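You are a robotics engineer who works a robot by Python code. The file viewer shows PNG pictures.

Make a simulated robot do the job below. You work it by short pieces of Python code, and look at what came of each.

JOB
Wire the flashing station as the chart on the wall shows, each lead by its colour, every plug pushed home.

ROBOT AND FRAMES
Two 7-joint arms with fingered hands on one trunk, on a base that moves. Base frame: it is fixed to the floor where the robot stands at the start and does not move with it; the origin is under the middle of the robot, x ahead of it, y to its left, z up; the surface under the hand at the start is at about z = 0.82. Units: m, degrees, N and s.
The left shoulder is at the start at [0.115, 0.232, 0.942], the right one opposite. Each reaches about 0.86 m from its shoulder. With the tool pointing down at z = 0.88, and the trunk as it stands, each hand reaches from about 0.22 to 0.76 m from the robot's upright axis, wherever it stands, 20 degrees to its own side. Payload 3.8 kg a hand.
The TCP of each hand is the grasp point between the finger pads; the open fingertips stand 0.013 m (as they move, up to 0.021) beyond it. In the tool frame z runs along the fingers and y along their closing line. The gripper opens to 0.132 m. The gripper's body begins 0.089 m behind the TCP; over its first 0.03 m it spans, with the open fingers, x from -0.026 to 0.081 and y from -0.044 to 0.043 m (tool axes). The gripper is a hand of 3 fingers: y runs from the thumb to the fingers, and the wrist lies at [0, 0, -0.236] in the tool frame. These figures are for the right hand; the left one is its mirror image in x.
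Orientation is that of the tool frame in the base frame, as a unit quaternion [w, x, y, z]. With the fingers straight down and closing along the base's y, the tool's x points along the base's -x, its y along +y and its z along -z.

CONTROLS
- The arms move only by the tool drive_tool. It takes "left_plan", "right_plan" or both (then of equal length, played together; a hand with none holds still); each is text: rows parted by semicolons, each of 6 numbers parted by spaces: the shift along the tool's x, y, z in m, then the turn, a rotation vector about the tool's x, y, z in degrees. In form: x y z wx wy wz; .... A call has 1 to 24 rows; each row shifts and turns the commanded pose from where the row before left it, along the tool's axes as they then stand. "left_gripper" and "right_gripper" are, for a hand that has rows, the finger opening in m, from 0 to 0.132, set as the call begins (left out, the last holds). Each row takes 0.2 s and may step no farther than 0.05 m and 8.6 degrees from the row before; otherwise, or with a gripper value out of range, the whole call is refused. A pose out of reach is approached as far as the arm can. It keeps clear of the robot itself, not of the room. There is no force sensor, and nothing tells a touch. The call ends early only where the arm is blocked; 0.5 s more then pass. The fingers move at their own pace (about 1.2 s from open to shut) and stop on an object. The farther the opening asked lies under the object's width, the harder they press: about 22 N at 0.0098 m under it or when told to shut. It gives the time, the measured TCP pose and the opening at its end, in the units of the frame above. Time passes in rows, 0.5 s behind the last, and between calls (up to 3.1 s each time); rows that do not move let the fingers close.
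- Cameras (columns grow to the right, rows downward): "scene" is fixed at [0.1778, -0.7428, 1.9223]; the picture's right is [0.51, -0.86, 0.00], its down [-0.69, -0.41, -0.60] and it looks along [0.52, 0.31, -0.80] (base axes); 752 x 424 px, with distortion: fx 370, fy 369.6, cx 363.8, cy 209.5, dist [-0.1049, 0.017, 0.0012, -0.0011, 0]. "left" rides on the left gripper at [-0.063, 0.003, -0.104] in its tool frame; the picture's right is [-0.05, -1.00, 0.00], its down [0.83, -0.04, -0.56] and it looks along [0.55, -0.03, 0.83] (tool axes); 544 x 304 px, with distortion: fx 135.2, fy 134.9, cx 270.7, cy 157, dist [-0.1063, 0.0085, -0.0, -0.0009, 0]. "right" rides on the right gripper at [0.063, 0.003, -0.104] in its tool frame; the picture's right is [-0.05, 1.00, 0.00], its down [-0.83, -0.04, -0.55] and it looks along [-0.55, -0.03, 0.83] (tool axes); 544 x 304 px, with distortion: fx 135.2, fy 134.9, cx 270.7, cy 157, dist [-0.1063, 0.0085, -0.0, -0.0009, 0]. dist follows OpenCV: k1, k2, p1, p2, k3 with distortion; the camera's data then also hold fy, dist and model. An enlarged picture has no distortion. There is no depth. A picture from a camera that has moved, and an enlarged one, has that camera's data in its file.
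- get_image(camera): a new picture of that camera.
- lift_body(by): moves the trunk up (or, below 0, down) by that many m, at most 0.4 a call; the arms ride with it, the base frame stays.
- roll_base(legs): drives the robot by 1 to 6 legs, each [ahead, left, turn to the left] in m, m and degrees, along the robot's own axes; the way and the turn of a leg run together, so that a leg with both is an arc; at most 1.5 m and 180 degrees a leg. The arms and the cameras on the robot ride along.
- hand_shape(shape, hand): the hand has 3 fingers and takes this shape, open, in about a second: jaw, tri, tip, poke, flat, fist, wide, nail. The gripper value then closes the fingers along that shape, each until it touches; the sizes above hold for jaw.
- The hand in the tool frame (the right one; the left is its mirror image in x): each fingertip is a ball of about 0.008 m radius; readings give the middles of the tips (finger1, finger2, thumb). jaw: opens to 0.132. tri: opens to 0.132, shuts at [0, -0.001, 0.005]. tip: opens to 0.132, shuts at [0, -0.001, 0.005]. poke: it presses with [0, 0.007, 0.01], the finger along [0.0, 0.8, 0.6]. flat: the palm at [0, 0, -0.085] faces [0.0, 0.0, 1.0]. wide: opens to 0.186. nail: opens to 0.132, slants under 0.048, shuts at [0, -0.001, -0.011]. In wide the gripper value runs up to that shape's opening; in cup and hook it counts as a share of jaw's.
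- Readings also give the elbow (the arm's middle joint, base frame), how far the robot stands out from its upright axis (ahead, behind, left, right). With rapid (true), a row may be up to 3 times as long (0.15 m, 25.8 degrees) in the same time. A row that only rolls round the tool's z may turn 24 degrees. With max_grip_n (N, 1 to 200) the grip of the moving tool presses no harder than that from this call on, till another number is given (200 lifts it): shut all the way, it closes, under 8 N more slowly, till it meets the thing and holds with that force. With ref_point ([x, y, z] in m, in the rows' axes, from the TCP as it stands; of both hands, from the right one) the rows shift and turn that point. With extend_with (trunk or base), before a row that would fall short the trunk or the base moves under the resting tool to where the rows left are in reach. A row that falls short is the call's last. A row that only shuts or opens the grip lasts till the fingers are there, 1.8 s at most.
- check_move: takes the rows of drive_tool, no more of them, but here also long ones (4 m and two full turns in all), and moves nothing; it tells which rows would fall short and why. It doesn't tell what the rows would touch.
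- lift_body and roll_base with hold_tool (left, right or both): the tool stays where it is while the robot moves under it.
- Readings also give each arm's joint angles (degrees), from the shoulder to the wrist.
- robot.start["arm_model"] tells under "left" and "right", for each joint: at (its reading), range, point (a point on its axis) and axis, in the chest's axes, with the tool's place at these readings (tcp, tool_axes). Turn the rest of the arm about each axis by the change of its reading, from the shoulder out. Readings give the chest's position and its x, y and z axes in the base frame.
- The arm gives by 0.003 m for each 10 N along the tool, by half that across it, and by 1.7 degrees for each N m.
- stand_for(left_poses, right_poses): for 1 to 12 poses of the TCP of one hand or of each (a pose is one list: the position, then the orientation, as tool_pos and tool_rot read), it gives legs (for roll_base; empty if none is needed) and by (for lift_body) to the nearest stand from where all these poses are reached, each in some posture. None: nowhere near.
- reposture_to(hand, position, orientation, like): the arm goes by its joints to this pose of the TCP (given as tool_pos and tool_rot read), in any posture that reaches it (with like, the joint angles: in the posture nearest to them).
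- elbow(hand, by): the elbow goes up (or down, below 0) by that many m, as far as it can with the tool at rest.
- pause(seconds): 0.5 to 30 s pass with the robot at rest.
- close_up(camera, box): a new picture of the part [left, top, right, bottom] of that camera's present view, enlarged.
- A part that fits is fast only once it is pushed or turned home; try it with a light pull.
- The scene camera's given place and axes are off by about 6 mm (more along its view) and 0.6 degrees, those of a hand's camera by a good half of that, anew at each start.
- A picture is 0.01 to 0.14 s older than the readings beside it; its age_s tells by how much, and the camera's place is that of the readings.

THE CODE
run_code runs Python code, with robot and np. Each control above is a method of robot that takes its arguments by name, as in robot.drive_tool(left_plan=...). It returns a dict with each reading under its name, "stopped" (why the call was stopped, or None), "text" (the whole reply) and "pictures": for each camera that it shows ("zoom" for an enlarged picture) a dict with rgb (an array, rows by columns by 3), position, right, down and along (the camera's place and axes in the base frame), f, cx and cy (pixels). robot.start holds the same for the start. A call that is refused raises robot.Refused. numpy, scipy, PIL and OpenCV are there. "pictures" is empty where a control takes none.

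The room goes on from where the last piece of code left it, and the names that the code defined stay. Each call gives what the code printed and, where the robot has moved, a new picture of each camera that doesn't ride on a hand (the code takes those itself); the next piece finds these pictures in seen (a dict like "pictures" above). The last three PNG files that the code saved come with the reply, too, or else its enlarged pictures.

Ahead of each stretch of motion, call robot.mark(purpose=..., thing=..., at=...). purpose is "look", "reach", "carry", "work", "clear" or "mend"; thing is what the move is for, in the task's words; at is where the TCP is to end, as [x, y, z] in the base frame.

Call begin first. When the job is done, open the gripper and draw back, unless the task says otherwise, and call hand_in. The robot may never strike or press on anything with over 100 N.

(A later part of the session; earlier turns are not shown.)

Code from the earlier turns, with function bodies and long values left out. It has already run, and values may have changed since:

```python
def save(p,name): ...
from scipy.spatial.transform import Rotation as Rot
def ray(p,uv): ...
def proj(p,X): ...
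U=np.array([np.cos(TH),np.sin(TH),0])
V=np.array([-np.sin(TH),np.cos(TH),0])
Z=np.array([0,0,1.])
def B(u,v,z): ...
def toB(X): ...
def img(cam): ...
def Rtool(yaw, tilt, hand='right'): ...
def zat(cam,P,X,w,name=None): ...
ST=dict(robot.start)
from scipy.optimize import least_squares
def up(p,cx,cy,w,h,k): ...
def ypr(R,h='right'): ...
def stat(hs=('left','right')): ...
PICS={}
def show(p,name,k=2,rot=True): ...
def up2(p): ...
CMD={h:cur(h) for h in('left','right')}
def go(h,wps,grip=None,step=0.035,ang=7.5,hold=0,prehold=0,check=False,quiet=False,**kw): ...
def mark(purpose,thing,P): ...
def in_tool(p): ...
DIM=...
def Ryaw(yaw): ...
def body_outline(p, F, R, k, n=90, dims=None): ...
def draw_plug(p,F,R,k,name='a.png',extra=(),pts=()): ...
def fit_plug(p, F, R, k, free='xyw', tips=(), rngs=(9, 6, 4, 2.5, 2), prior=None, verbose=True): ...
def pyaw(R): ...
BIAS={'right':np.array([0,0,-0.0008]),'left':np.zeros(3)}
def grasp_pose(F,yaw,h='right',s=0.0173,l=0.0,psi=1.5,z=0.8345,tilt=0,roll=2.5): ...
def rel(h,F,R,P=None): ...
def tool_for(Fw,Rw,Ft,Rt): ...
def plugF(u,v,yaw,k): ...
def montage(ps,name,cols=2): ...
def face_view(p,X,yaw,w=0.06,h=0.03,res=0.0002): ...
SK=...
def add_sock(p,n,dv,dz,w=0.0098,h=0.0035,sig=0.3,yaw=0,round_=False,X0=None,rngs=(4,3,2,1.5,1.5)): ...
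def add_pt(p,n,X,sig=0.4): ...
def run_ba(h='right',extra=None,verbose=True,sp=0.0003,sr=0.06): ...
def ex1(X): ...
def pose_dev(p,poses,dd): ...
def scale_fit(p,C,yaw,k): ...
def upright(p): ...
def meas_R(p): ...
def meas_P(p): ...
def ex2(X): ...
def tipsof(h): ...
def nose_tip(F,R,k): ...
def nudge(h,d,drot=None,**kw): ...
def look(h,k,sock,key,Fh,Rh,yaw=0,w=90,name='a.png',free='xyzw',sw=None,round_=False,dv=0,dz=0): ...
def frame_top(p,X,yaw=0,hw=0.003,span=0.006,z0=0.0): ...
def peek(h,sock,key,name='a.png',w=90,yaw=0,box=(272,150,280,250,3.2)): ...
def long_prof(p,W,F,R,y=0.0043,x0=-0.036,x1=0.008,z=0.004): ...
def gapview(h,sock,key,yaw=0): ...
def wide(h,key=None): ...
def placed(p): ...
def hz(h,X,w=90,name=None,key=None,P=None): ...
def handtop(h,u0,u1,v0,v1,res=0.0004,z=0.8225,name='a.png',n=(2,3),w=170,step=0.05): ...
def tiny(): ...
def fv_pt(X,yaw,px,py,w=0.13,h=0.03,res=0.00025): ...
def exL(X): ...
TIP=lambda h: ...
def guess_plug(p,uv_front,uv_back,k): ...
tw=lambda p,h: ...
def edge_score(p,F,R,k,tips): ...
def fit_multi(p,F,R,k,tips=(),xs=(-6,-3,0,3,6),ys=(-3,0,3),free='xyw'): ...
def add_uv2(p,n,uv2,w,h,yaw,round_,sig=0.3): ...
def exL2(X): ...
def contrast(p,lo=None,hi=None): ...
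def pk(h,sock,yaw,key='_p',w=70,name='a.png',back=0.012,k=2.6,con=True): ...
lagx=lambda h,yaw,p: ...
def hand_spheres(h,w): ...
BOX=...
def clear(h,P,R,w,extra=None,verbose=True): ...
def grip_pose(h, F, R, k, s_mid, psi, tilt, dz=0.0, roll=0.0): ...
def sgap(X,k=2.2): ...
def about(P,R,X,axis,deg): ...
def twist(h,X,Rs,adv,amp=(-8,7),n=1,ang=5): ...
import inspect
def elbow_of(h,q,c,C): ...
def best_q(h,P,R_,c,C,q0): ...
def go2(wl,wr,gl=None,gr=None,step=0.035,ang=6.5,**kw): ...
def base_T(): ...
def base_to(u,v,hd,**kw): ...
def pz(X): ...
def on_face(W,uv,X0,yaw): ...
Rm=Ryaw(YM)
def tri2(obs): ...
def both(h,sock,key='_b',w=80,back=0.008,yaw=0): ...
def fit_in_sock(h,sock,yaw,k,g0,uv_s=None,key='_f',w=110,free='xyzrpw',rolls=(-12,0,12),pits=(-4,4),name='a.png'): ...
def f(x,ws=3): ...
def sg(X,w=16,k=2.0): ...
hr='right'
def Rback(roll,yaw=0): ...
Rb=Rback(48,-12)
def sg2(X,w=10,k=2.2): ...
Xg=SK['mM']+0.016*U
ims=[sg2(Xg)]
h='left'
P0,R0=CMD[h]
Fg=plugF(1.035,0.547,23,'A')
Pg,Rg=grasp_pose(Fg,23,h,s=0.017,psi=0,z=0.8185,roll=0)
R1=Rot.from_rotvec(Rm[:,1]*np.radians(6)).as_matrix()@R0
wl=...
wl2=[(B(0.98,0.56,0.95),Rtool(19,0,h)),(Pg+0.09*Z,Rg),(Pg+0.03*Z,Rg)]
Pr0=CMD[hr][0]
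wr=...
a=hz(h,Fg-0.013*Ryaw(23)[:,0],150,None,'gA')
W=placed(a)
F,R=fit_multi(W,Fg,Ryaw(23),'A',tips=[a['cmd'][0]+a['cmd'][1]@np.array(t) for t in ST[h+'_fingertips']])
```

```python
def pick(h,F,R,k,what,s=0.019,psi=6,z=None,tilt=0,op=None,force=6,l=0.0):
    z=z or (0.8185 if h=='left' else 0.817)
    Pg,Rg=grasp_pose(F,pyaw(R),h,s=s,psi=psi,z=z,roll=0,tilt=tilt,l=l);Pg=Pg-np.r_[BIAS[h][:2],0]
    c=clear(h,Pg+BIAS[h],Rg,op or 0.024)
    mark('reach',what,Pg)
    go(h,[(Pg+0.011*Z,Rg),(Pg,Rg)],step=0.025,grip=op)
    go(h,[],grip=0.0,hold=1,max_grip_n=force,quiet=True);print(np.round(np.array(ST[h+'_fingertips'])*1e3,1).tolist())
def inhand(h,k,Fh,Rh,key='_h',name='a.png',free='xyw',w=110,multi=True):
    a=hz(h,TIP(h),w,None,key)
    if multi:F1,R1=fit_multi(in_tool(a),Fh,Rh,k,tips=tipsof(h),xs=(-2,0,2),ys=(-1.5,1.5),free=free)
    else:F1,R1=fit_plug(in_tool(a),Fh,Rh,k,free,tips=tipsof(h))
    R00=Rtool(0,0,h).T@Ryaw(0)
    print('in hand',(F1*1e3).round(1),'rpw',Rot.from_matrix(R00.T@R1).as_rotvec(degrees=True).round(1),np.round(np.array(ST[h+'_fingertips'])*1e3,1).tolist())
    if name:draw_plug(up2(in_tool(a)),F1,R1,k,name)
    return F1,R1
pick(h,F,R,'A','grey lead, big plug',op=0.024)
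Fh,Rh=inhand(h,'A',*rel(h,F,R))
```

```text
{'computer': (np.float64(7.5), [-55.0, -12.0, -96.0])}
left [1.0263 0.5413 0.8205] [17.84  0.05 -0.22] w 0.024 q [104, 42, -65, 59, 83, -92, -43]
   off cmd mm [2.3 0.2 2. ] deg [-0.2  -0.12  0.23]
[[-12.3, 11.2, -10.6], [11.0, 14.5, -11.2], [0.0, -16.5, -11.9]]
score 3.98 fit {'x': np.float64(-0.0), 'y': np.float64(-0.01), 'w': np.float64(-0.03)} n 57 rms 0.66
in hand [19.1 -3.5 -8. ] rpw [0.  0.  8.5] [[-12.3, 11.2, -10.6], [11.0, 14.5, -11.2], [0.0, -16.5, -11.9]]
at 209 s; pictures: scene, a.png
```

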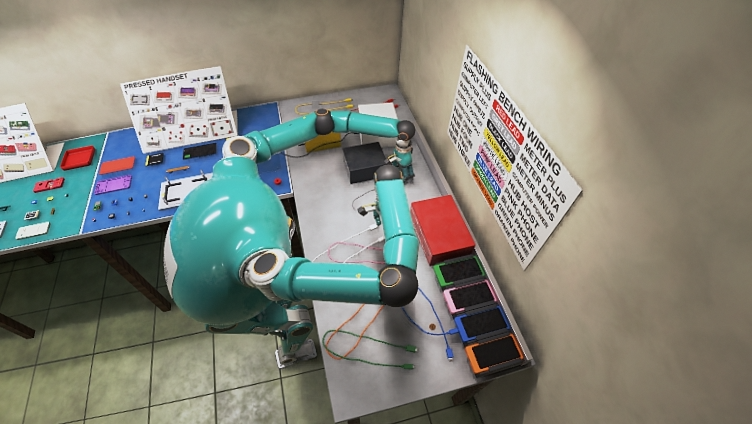

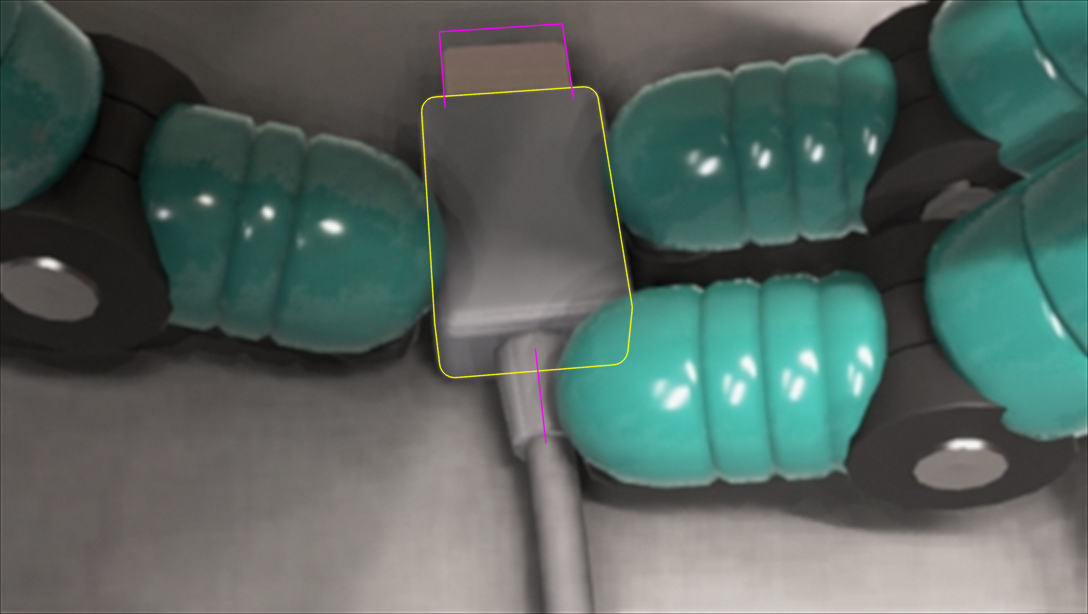

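```python
stat([h]);w=wide(h);show(w,'a.png',rot=False);print(toB(meas_P(w)),toB(meas_P(PICS['_h'])))
zs=zat('scene',img('scene'),B(1.0,0.54,0.86),50,'b.png')
```

```text
left [1.0264 0.5414 0.8204] [17.84  0.05 -0.22] w 0.0111 q [104, 42, -65, 59, 83, -92, -43]
[1.02633681 0.54089033 0.81956377] [1.02633681 0.54089033 0.81956377]
at 209 s; pictures: a.png, b.png
```

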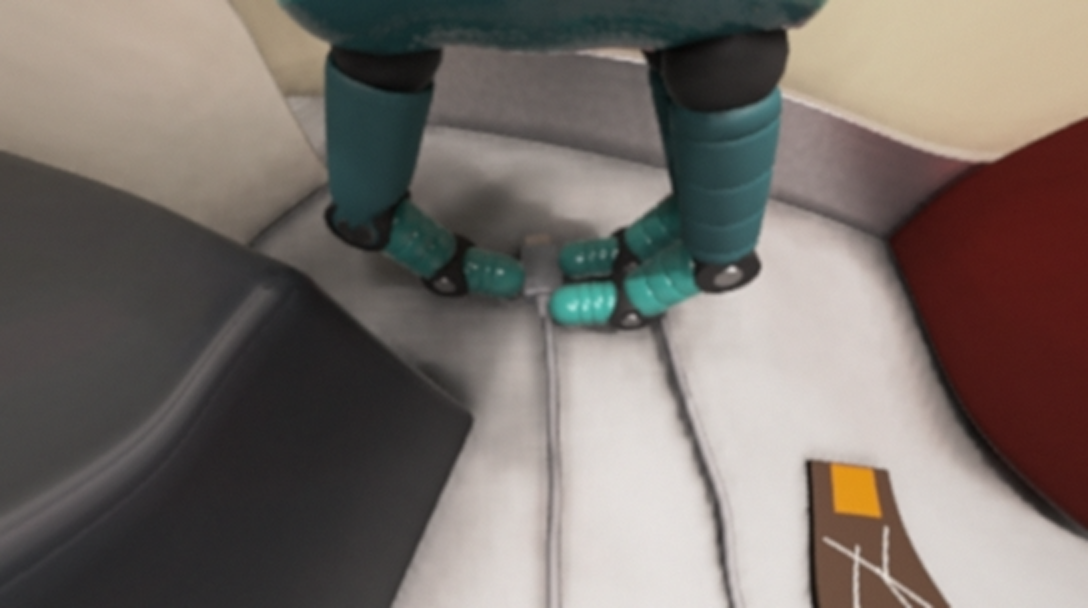

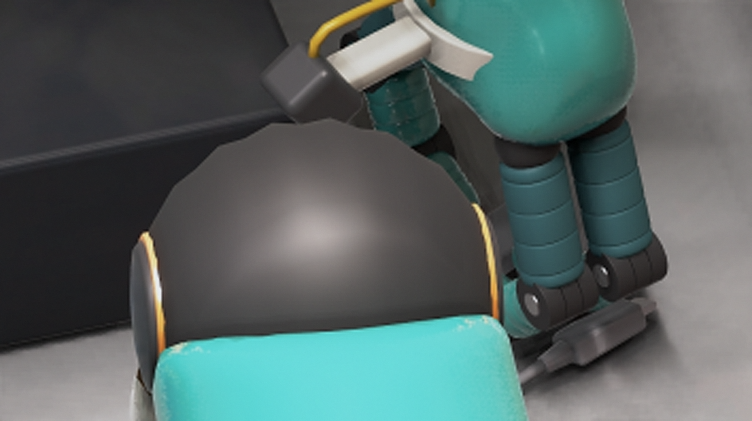

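```python
P0,R0=CMD[h]
mark('carry','grey lead, big plug',SK['cL']-0.045*U)
go(h,[(P0+0.008*Z,R0),(P0+0.016*Z,R0),(P0+0.04*Z,R0)],step=0.025)
Fh,Rh=inhand(h,'A',Fh,Rh,free='xyzw')
```

```text
left [1.0245 0.5412 0.8573] [17.84  0.   -0.  ] w 0.01 q [107, 43, -64, 59, 84, -96, -42]
   off cmd mm [ 0.6  0.1 -1.2] deg [0.   0.   0.23]
score 3.5 fit {'x': np.float64(-0.06), 'y': np.float64(0.0), 'z': np.float64(0.07), 'w': np.float64(-0.0)} n 48 rms 0.69
in hand [18.2 -3.  -8.9] rpw [0.  0.  8.8] [[-12.3, 9.9, -11.1], [11.0, 14.5, -11.2], [-0.4, -15.0, -11.7]]
at 210 s; pictures: scene, a.png
```

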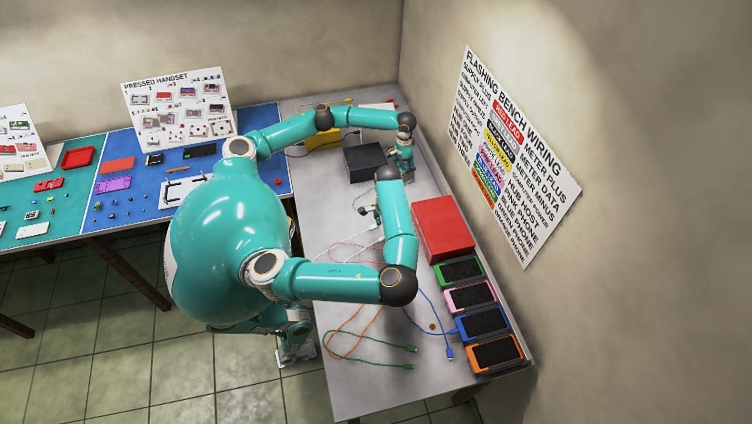

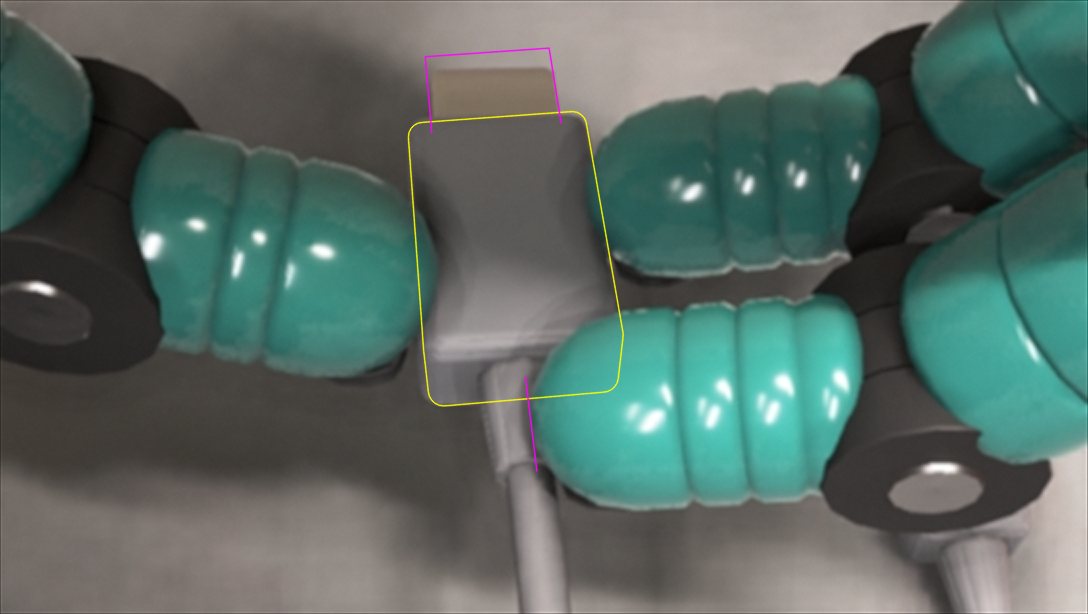

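```python
print({k:toB(SK[k]).round(4).tolist() for k in('cR','cL','cP')})
YC=0.3;Rc=Ryaw(YC)
Pt,Rt=tool_for(SK['cL']-(0.010+0.018)*Rc[:,0],Rc,Fh,Rh);print(toB(Pt),ypr(Rt,h))
wl=[(B(1.0,0.515,0.905),Rtool(14,0,h)),(B(0.86,0.50,0.925),Rtool(3,0,h)),(B(0.775,0.555,0.90),Rtool(-5,0,h)),(Pt-BIAS[h]-0.006*U+0.012*Z-0.008*V,Rt),(Pt-BIAS[h],Rt)]
P_=CMD[h]
for q in wl:
    for t in(0.5,1):clear(h,P_[0]+(q[0]-P_[0])*t,q[1],0.015)
    P_=q
go(h,wl,step=0.04,ang=6.5)
a=hz(h,SK['cL']-0.012*U,110,None,'c0');show(contrast(a),'a.png',rot=False)
b=hz(h,SK['cL']+0.01*Z,220,None,'c1');show(b,'b.png',rot=False)
```

```text
{'cR': [0.8178, 0.5635, 0.8615], 'cL': [0.8173, 0.6055, 0.8615], 'cP': [0.8168, 0.6474, 0.8615]}
[0.77088848 0.60500355 0.85264115] [-8.54479724  0.         -0.        ]
{}
{}
{}
{}
{'computer': (np.float64(15.5), [0.0, -16.0, -11.0])}
{}
{}
{}
{}
{}
left [0.7717 0.6046 0.8532] [-8.5   0.05  0.15] w 0.01 q [85, 85, -53, 128, 93, -90, -43]
   off cmd mm [ 1.8 -0.5 -0.9] deg [ 0.15 -0.07  0.04]
at 213 s; pictures: scene, a.png, b.png
```

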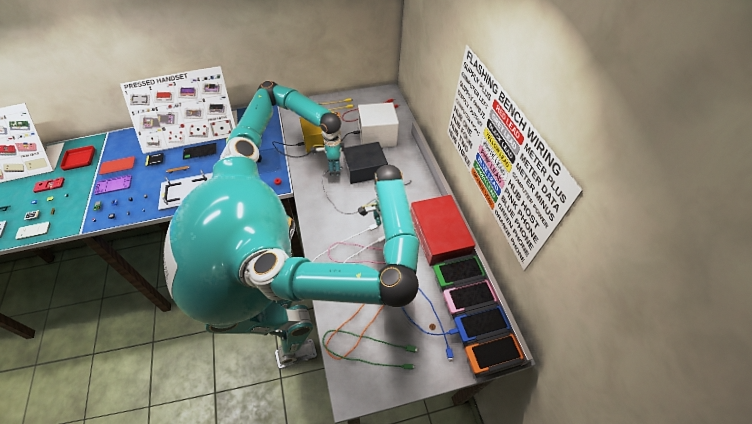

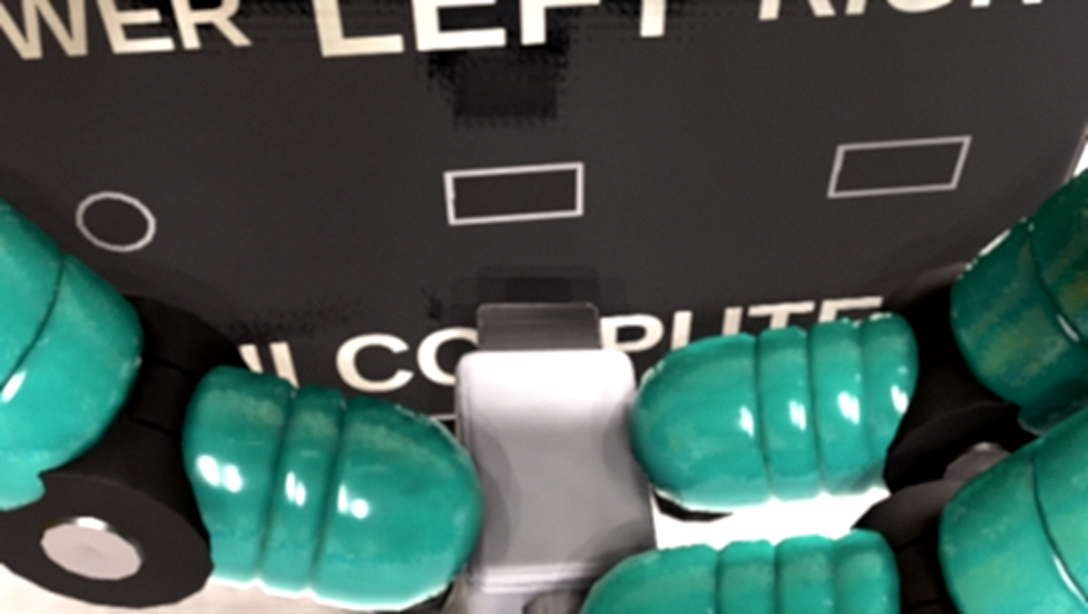

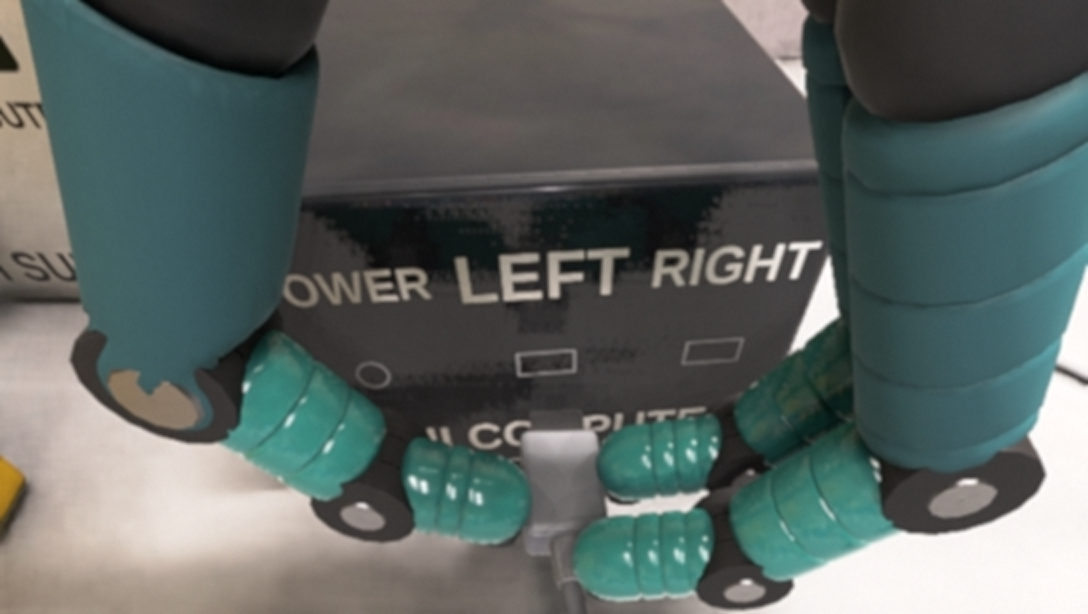

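```python
Wc=placed(up2(PICS['c0']))
cL=np.array([(444,172),(583,161),(584,216),(448,226)],float);cR=np.array([(837,143),(972,135),(958,190),(828,199)],float);cPp=np.array([116,221.])
def fface(x):
    R_=Ryaw(x[3]);X=SK['cL']+Ryaw(0)@x[:3]*1e-3;q=np.array([[0,1,1],[0,-1,1],[0,-1,-1],[0,1,-1]])*np.array([0,x[4],x[5]])*0.5e-3
    return np.r_[(proj(Wc,X+q@R_.T)-cL).ravel(),(proj(Wc,X-0.042*R_[:,1]+q@R_.T)-cR).ravel(),2*(proj(Wc,X+0.042*R_[:,1])-cPp)]
s=least_squares(fface,[0,0,0,0,14,7]);print(s.x.round(2),s.fun.round(1))
Fh2,Rh2=inhand(h,'A',Fh,Rh,free='xyzrpw',name=None,multi=False)
A=up2(in_tool(PICS['_h']));draw_plug(contrast(A),Fh2,Rh2,'A','a.png');save(contrast(up(PICS['_h'],260,130,240,240,4)),'b.png')
zs=zat('scene',img('scene'),SK['cL']-0.015*U,24);save(contrast(up(zs,376,210,500,320,2)),'c.png')
```

```text
[-0.63  0.25 -0.27  0.51 14.76  7.21] [-0.8 -1.3  0.8  0.3 -0.9 -0.1  0.6 -0.7  1.2  1.2  1.5  0.1 -1.5 -0.3
 -1.2 -0.2  0.1  0.5]
fit {'x': np.float64(1.79), 'y': np.float64(-0.14), 'z': np.float64(-0.64), 'r': np.float64(7.21), 'p': np.float64(-9.04), 'w': np.float64(0.69)} n 49 rms 0.46
in hand [20.  -3.2 -8.2] rpw [ 7.9 -8.5  9.5] [[-12.3, 9.9, -11.1], [11.0, 14.5, -11.2], [-0.4, -15.0, -11.7]]
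at 213 s; pictures: a.png, b.png, c.png
```

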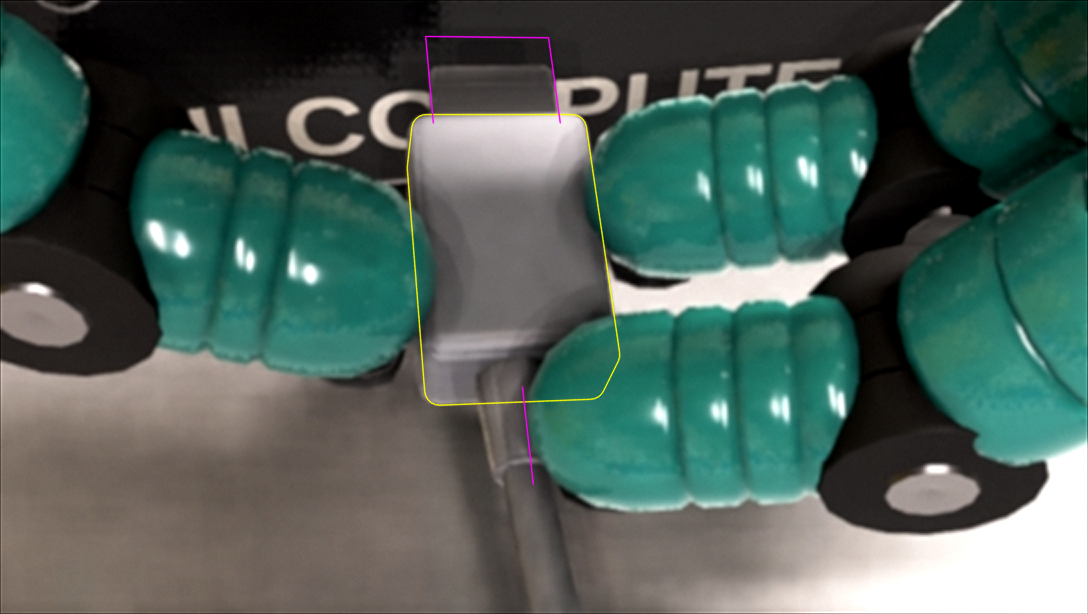

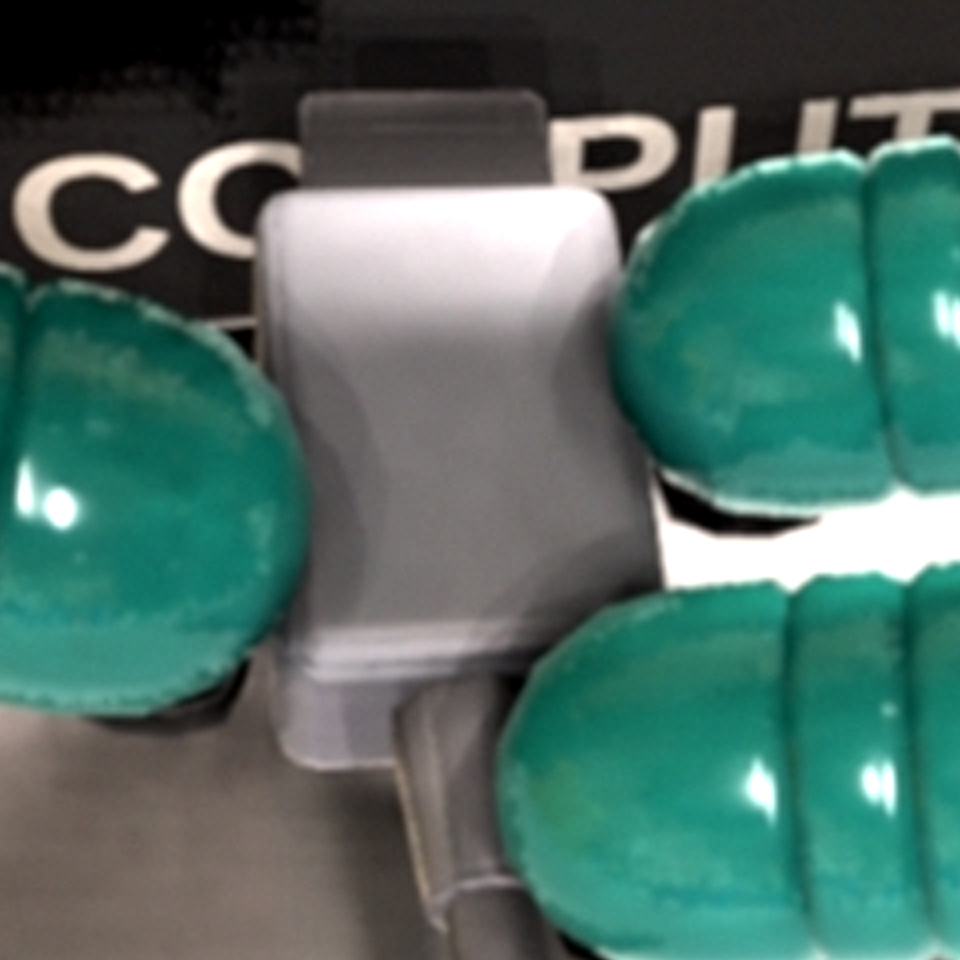

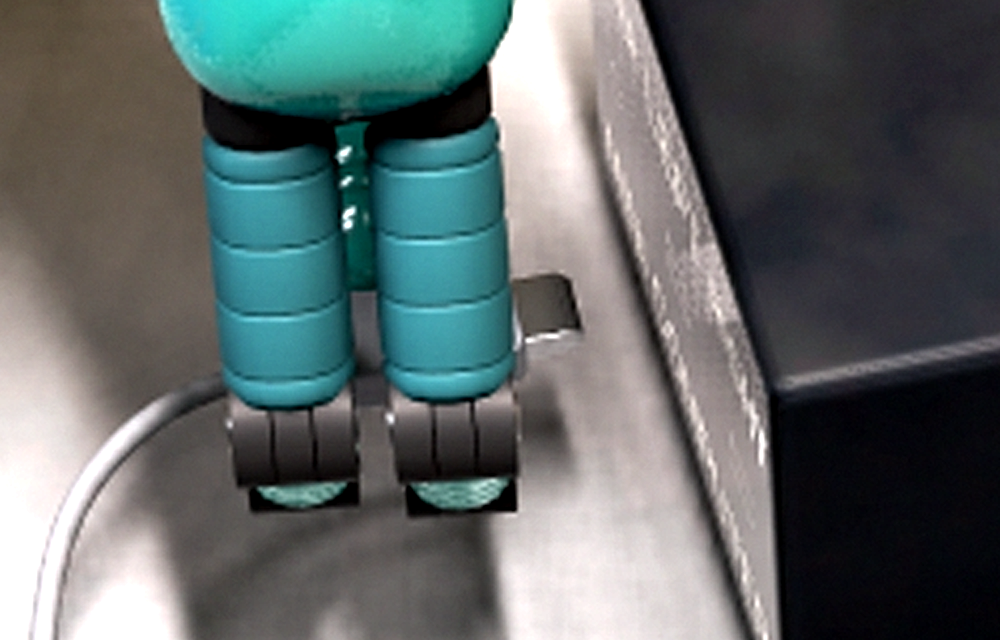

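```python
A=in_tool(PICS['_h']);R00=Rtool(0,0,h).T@Ryaw(0)
for pit in(-3,0,3,6):
    R1=Rh@Rot.from_euler('y',pit,degrees=True).as_matrix()
    F2,R2=fit_plug(A,Fh,R1,'A','xyzrw',tips=tipsof(h),rngs=(5,3,2,1.5))
    A4=up(A,260,130,240,240,4)
    print(pit,(F2*1e3).round(1),Rot.from_matrix(R00.T@R2).as_rotvec(degrees=True).round(1),'relief end',proj(A4,F2+R2@np.array([-0.035,0,0])).round(0),'nose',proj(A4,F2+R2@np.array([0.0085,0,0.0017])).round(0))
    if pit==3:Fh3,Rh3=F2,R2
draw_plug(contrast(A4),Fh3,Rh3,'A','a.png')
G=placed(PICS['gA']);G4=up(G,272,140,170,170,5.5);draw_plug(contrast(G4),F,R,'A','b.png');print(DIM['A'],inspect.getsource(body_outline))
```

```text
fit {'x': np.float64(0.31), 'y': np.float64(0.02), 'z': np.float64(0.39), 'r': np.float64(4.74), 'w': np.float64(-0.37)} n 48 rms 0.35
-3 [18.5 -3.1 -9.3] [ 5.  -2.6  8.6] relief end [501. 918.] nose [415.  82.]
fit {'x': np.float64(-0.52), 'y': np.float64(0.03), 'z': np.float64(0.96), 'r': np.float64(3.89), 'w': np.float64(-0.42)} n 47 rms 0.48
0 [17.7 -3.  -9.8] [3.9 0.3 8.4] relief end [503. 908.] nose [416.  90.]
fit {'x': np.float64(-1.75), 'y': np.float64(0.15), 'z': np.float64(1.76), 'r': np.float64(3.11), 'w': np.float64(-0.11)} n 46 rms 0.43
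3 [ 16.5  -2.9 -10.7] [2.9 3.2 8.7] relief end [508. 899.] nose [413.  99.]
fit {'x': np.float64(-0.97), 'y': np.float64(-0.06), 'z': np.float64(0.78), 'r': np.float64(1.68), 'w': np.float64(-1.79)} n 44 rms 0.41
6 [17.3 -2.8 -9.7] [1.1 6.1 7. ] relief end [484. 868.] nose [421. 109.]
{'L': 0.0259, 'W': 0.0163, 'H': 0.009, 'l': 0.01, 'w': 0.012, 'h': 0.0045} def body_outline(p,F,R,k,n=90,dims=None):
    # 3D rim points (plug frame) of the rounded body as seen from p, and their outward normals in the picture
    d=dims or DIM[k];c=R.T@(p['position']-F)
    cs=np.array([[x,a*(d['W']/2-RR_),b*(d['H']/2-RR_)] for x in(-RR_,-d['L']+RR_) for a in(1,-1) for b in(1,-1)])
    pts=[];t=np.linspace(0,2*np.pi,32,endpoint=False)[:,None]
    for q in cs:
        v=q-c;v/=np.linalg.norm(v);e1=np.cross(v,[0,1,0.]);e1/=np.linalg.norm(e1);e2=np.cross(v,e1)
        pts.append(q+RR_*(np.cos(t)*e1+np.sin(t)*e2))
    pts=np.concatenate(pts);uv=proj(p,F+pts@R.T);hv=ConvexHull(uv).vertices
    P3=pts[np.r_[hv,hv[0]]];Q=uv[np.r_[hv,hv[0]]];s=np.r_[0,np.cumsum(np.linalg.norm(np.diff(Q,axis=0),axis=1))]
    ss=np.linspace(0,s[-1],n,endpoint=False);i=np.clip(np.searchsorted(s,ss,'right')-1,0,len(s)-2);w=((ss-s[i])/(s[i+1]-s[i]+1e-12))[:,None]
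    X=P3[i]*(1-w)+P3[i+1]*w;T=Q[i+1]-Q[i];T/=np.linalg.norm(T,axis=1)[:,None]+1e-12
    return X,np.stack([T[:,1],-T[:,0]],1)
at 213 s; pictures: a.png, b.png
```

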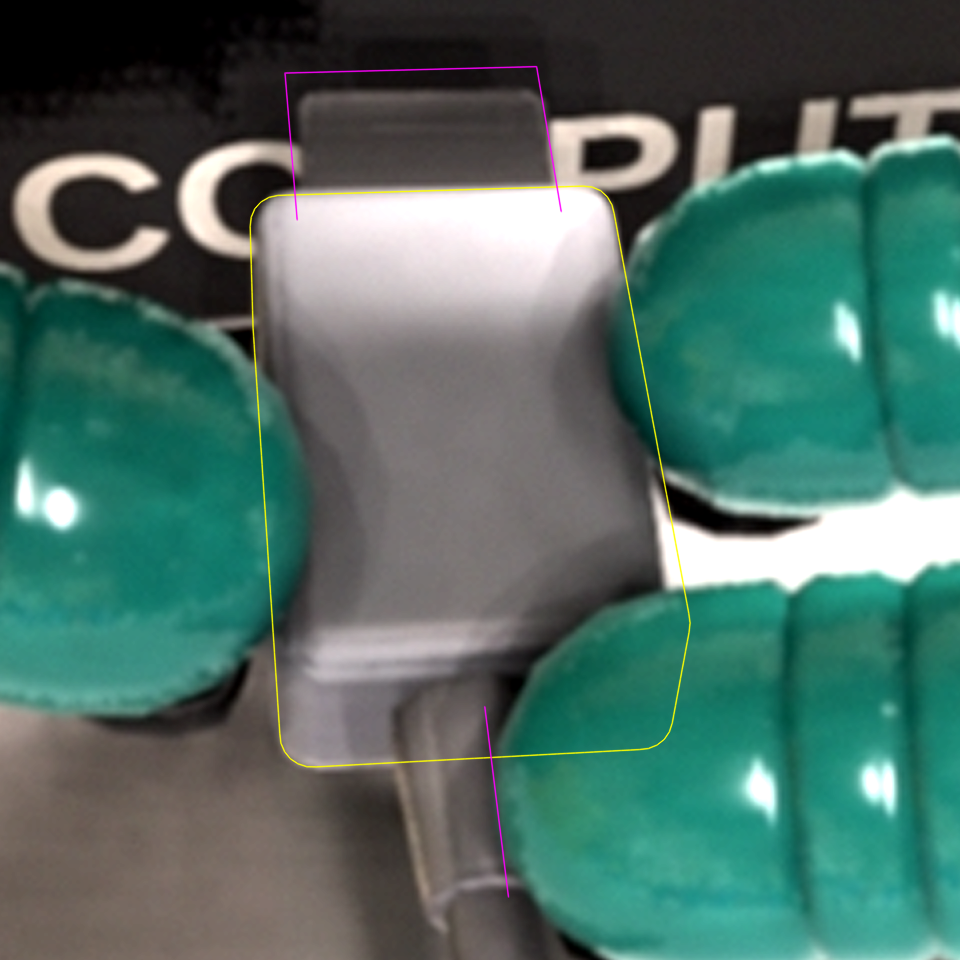

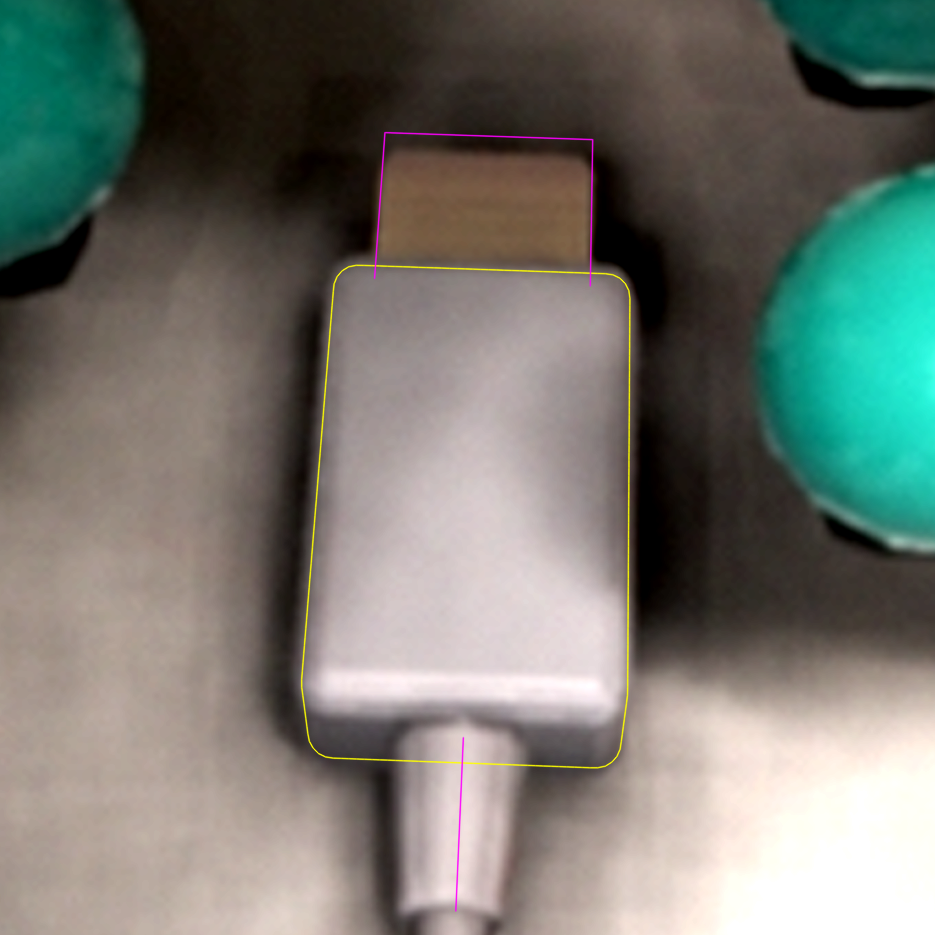

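```python
def pnp(p,F0,R0,k,sil,pts,prior=(1,1,0.7,0.15,0.3,0.1),verbose=True):
    # sil: pixels on the body's outline; pts: [(plug coords mm, pixel)]
    sil=np.array(sil,float).reshape(-1,2)
    def ps(x):return F0+R0@x[:3]*1e-3,R0@Rot.from_rotvec(x[3:],degrees=True).as_matrix()
    sc=p['f']/1e3/0.125*1e-0/1.0
    def f(x):
        F,R=ps(x);X,N=body_outline(p,F,R,k,300);uv=proj(p,F+X@R.T);o=[]
        for s in sil:
            i=np.argmin(np.sum((uv-s)**2,1));o.append((uv[i]-s)@N[i])
        for q,s in pts:o+=list(proj(p,F+R@np.array(q)*1e-3)-s)
        return np.r_[np.array(o)/sc/0.15,x*np.array(prior)*np.array([.3,.3,1,1,1,1])]
    s=least_squares(f,np.zeros(6),diff_step=None,x_scale=[1,1,1,3,3,3],jac='3-point')
    if verbose:print('pnp',s.x.round(1),'rms',np.sqrt(np.mean(s.fun[:-6]**2)).round(2))
    return ps(s.x)
Gs=[(360,261),(590,266),(333,300),(318,500),(304,660),(631,330),(629,650),(350,760),(580,768)]
Fg2,Rg2=pnp(G4,F,R,'A',Gs,[],prior=(0,0,30,30,30,0))
for px in[(383,151),(591,156),(456,915)]:
    o,d=ray(G4,px);o=Rg2.T@(o-Fg2);d=Rg2.T@d;zz=0.0017 if px[1]<500 else 0;print((o+d*(zz-o[2])/d[2])*1e3)
sil=[(290,192),(580,186),(256,240),(256,350),(273,660),(650,460),(664,590),(320,770),(385,766),(615,222)]
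pts=[((8.6,5.9,1.7),(299,92)),((8.6,-5.9,1.7),(545,89)),((-35,0,0),(490,922))]
Fh3,Rh3=pnp(A4,Fh,Rh,'A',sil,pts);print((Fh3*1e3).round(1),Rot.from_matrix(R00.T@Rh3).as_rotvec(degrees=True).round(1))
draw_plug(contrast(A4),Fh3,Rh3,'A','a.png')
```

```text
pnp [ 0.1 -0.1  0.  -0.  -0.   0.1] rms 0.8
[8.96629192 6.09003886 1.7       ]
[ 9.08722955 -5.91984795  1.7       ]
[-35.20359755   0.07291564   0.        ]
pnp [-0.5 -0.1  0.9  3.  -1.1 -1.5] rms 0.72
[17.7 -2.8 -9.7] [ 3.1 -0.8  7.3]
at 213 s; pictures: a.png
```

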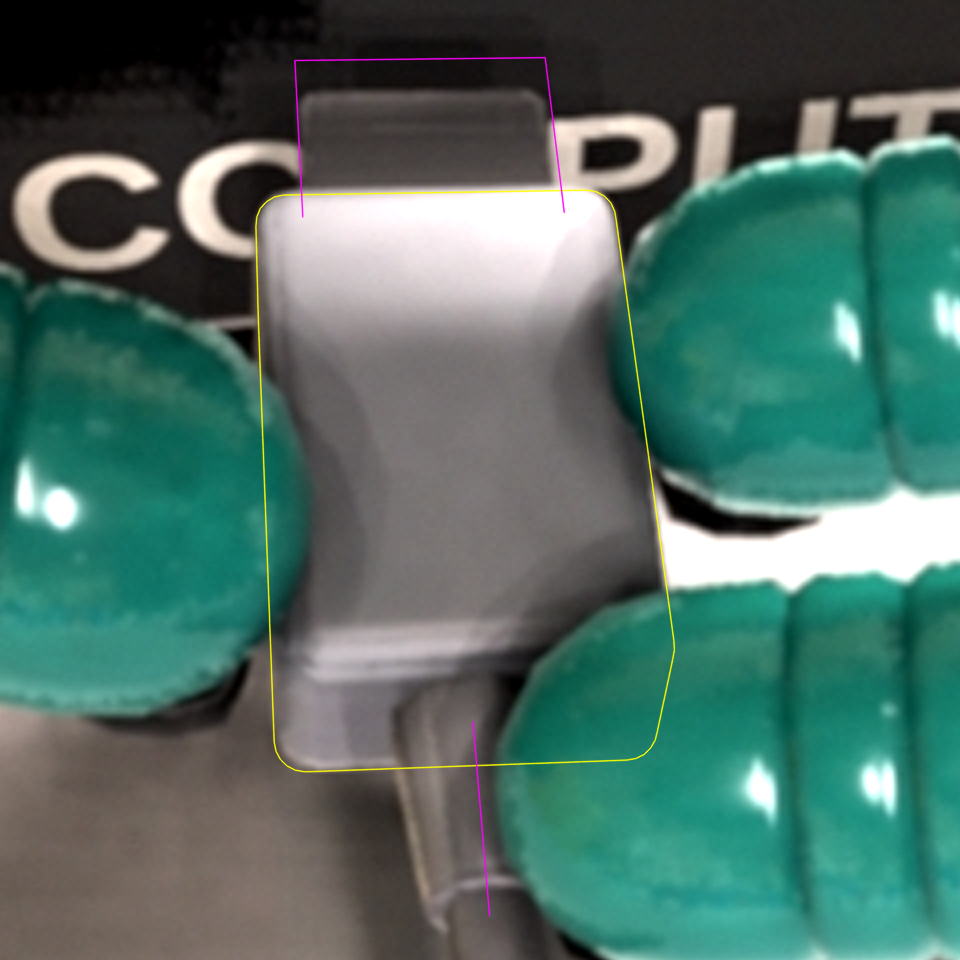

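```python
DIM['A']['l']=0.009;DIM['A']['h']=0.0034
pts=[((9,6,1.7),(299,92)),((9,-6,1.7),(545,89)),((-35.2,0,0),(490,922))]
Fh,Rh=pnp(A4,Fh,Rh,'A',sil,pts);print((Fh*1e3).round(1),Rot.from_matrix(R00.T@Rh).as_rotvec(degrees=True).round(1))
YC=0.5;Rc=Ryaw(YC);SK['cL']=SK['cL']+Ryaw(0)@s.x[:3]*1e-3;SK['cR']=SK['cL']-0.042*Rc[:,1];SK['cP']=SK['cL']+0.042*Rc[:,1]
BOX['computer']=(SK['cL']*np.array([1,1,0]),YC,0.15,0.131,0.900)
def align(h,Fh,Rh,k,X,Rw,gap,pic,**kw):
    # move so that the nose stands gap before X; pic gives the pose the measures refer to
    Pt,Rt=tool_for(X-(DIM[k]['l']+gap)*Rw[:,0],Rw,Fh,Rh);Pe,Re=pic['cmd'];P0,R0=CMD[h]
    print('move',(Rw.T@(Pt-Pe)*1e3).round(1),(Rw.T@Rot.from_matrix(Rt@Re.T).as_rotvec(degrees=True)).round(1),end=' ');clear(h,Pt+(DIM[k]['l']+gap-0.0007)*Rw[:,0],Rt,DIM[k]['W']-0.001)
    go(h,[(P0+Pt-Pe,Rt@Re.T@R0)],step=0.012,**kw)
align(h,Fh,Rh,'A',SK['cL'],Rc,0.002,PICS['c0'])
a=both(h,'cL',w=80)
```

```text
pnp [-0.7 -0.1  0.9  2.7  0.1 -1.6] rms 0.91
[17.5 -2.8 -9.7] [2.6 0.3 7.2]
move [17.1 -0.7 -1.1] [-2.8 -0.2  1.8] {'computer': (np.float64(-0.2), [0.0, -53.0, -49.0])}
left [0.7888 0.6051 0.8514] [-6.62  0.59 -2.77] w 0.0099 q [84, 84, -52, 124, 94, -88, -45]
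   off cmd mm [ 1.8  0.6 -1.6] deg [-0.05  0.02  0.16]
lag 0.1 [-0.9  3.1 -1.2] [[-12.3, 9.9, -11.1], [11.0, 14.5, -11.2], [-0.4, -15.0, -11.7]]
at 214 s; pictures: scene, a.png
```

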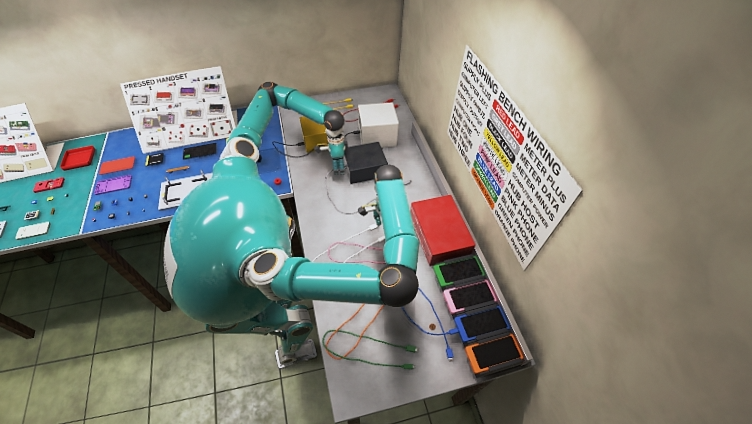

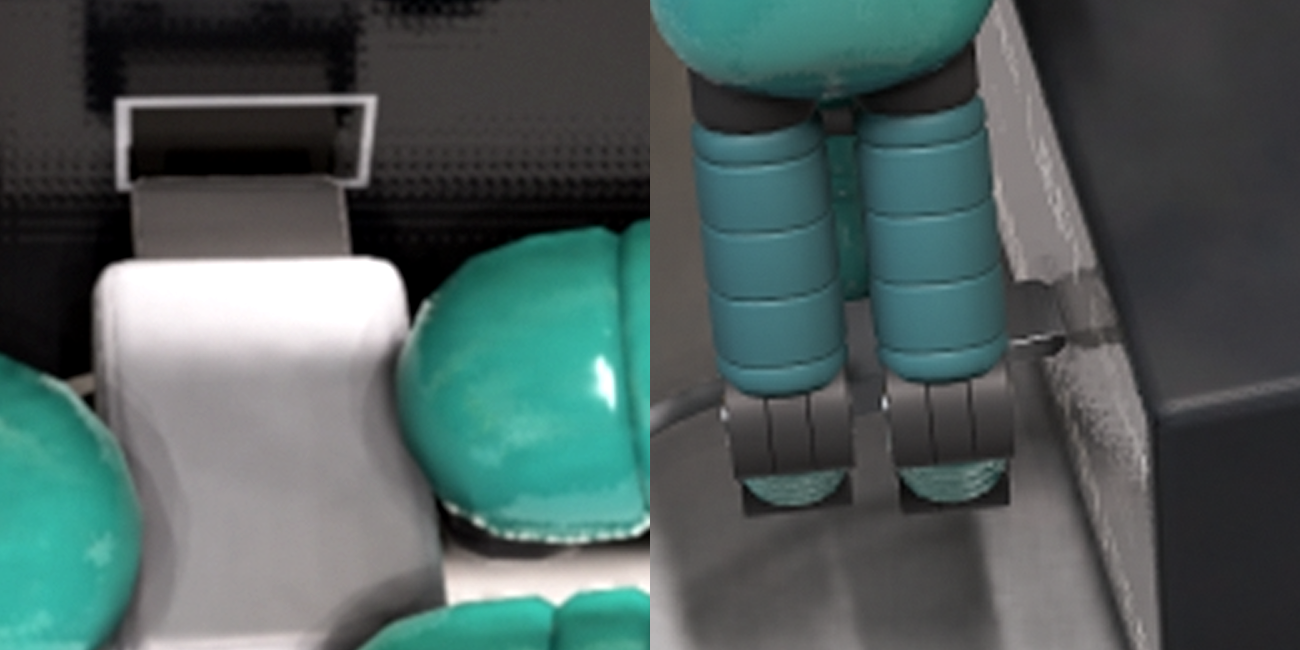

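```python
nudge(h,Rc@np.array([0.0012,-0.0003,0.0019]),quiet=True)
a=both(h,'cL',w=80)
```

```text
lag 0.2 [ 0.2 -0.1 -0. ] [[-12.3, 9.9, -11.1], [11.0, 14.5, -11.2], [-0.4, -15.0, -11.7]]
at 214 s; pictures: scene, a.png
```

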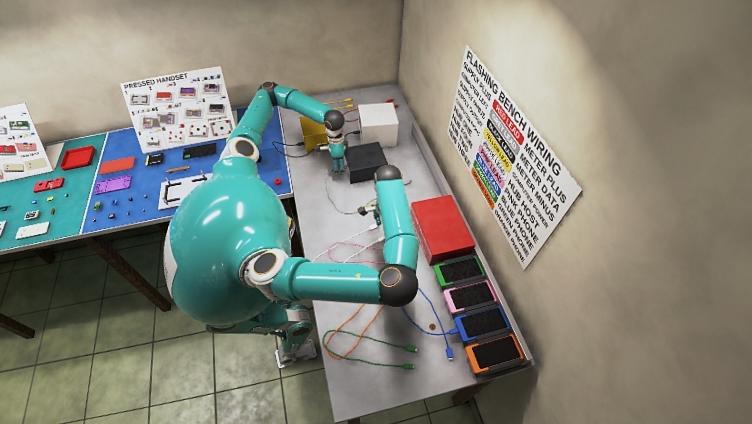

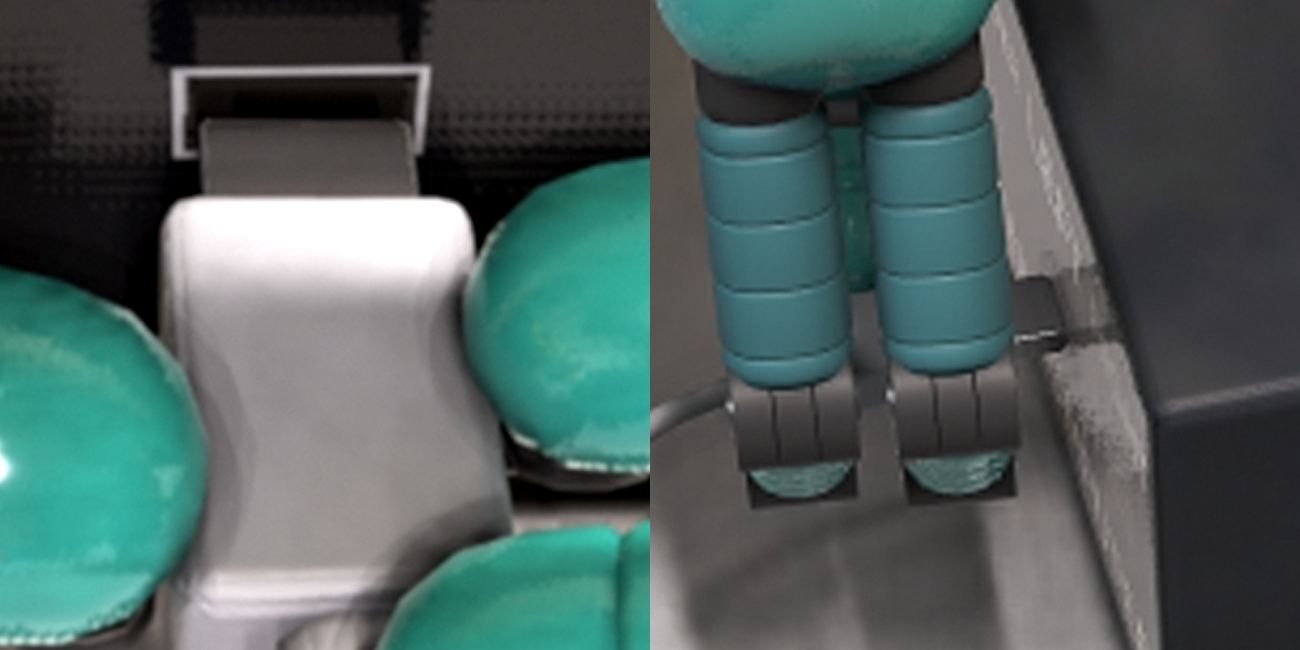

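```python
mark('work','push grey plug into COMPUTER LEFT',CMD[h][0]+0.011*U)
P0,R0=CMD[h];d=Rc@np.array([0,0.0002,0.0007])
go(h,[(P0+d+0.0005*Rc[:,0],R0),(P0+d+0.005*Rc[:,0],R0)],step=0.0025,quiet=True)
a=both(h,'cL',w=80)
```

```text
lag 3.0 [-3.1  0.8 -0.4] [[-12.3, 9.9, -11.1], [11.0, 14.5, -11.2], [-0.4, -15.0, -11.7]]
at 215 s; pictures: scene, a.png
```

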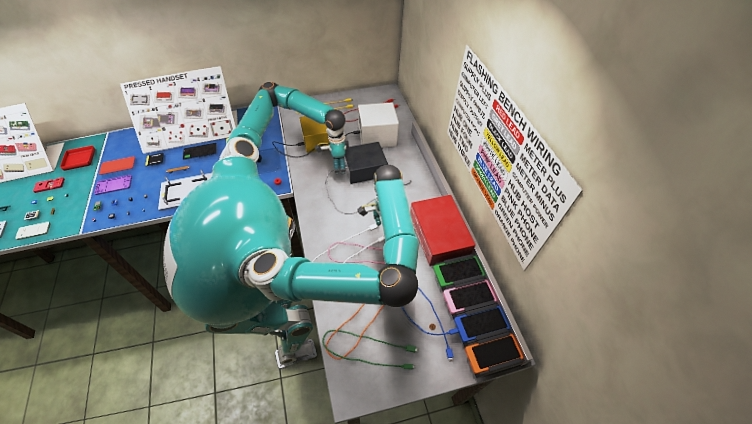

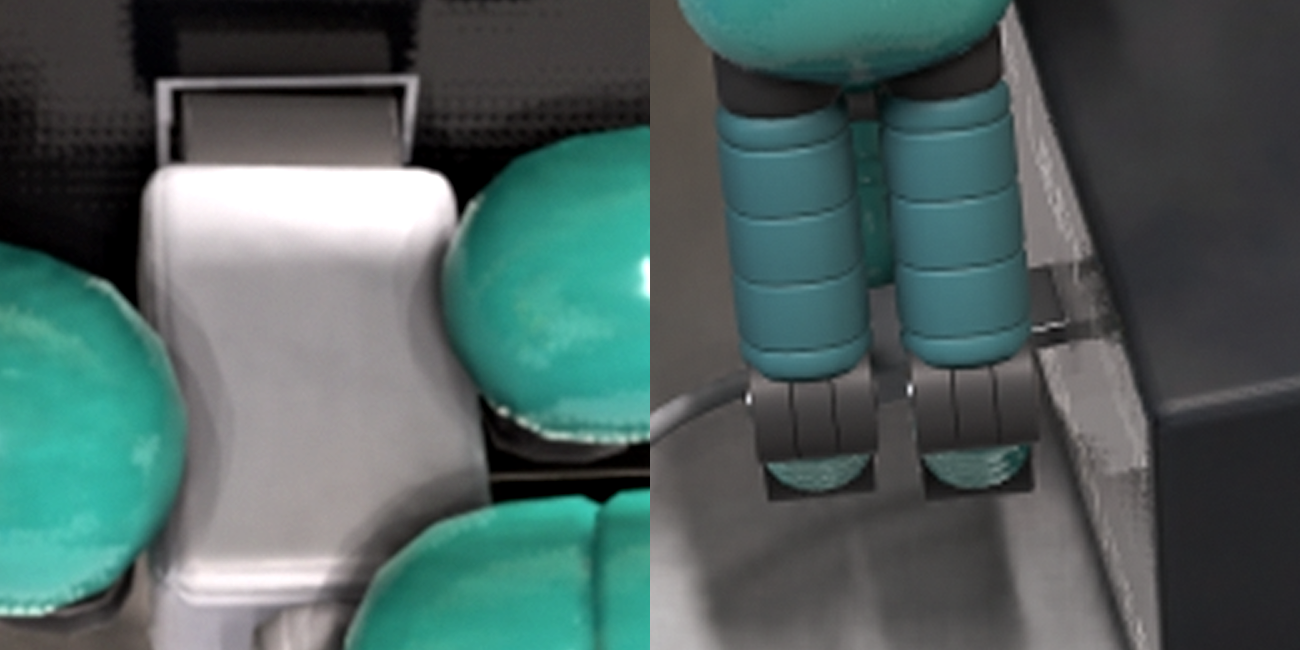

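```python
go(h,[(CMD[h][0]+0.005*Rc[:,0],CMD[h][1])],grip=0.0,max_grip_n=18,prehold=1,step=0.0025,quiet=True)
a=both(h,'cL',w=80)
```

```text
lag 4.6 [-4.3  1.7 -0.1] [[-12.3, 9.9, -11.1], [11.6, 12.7, -10.7], [-0.4, -15.0, -11.7]]
at 216 s; pictures: scene, a.png
```

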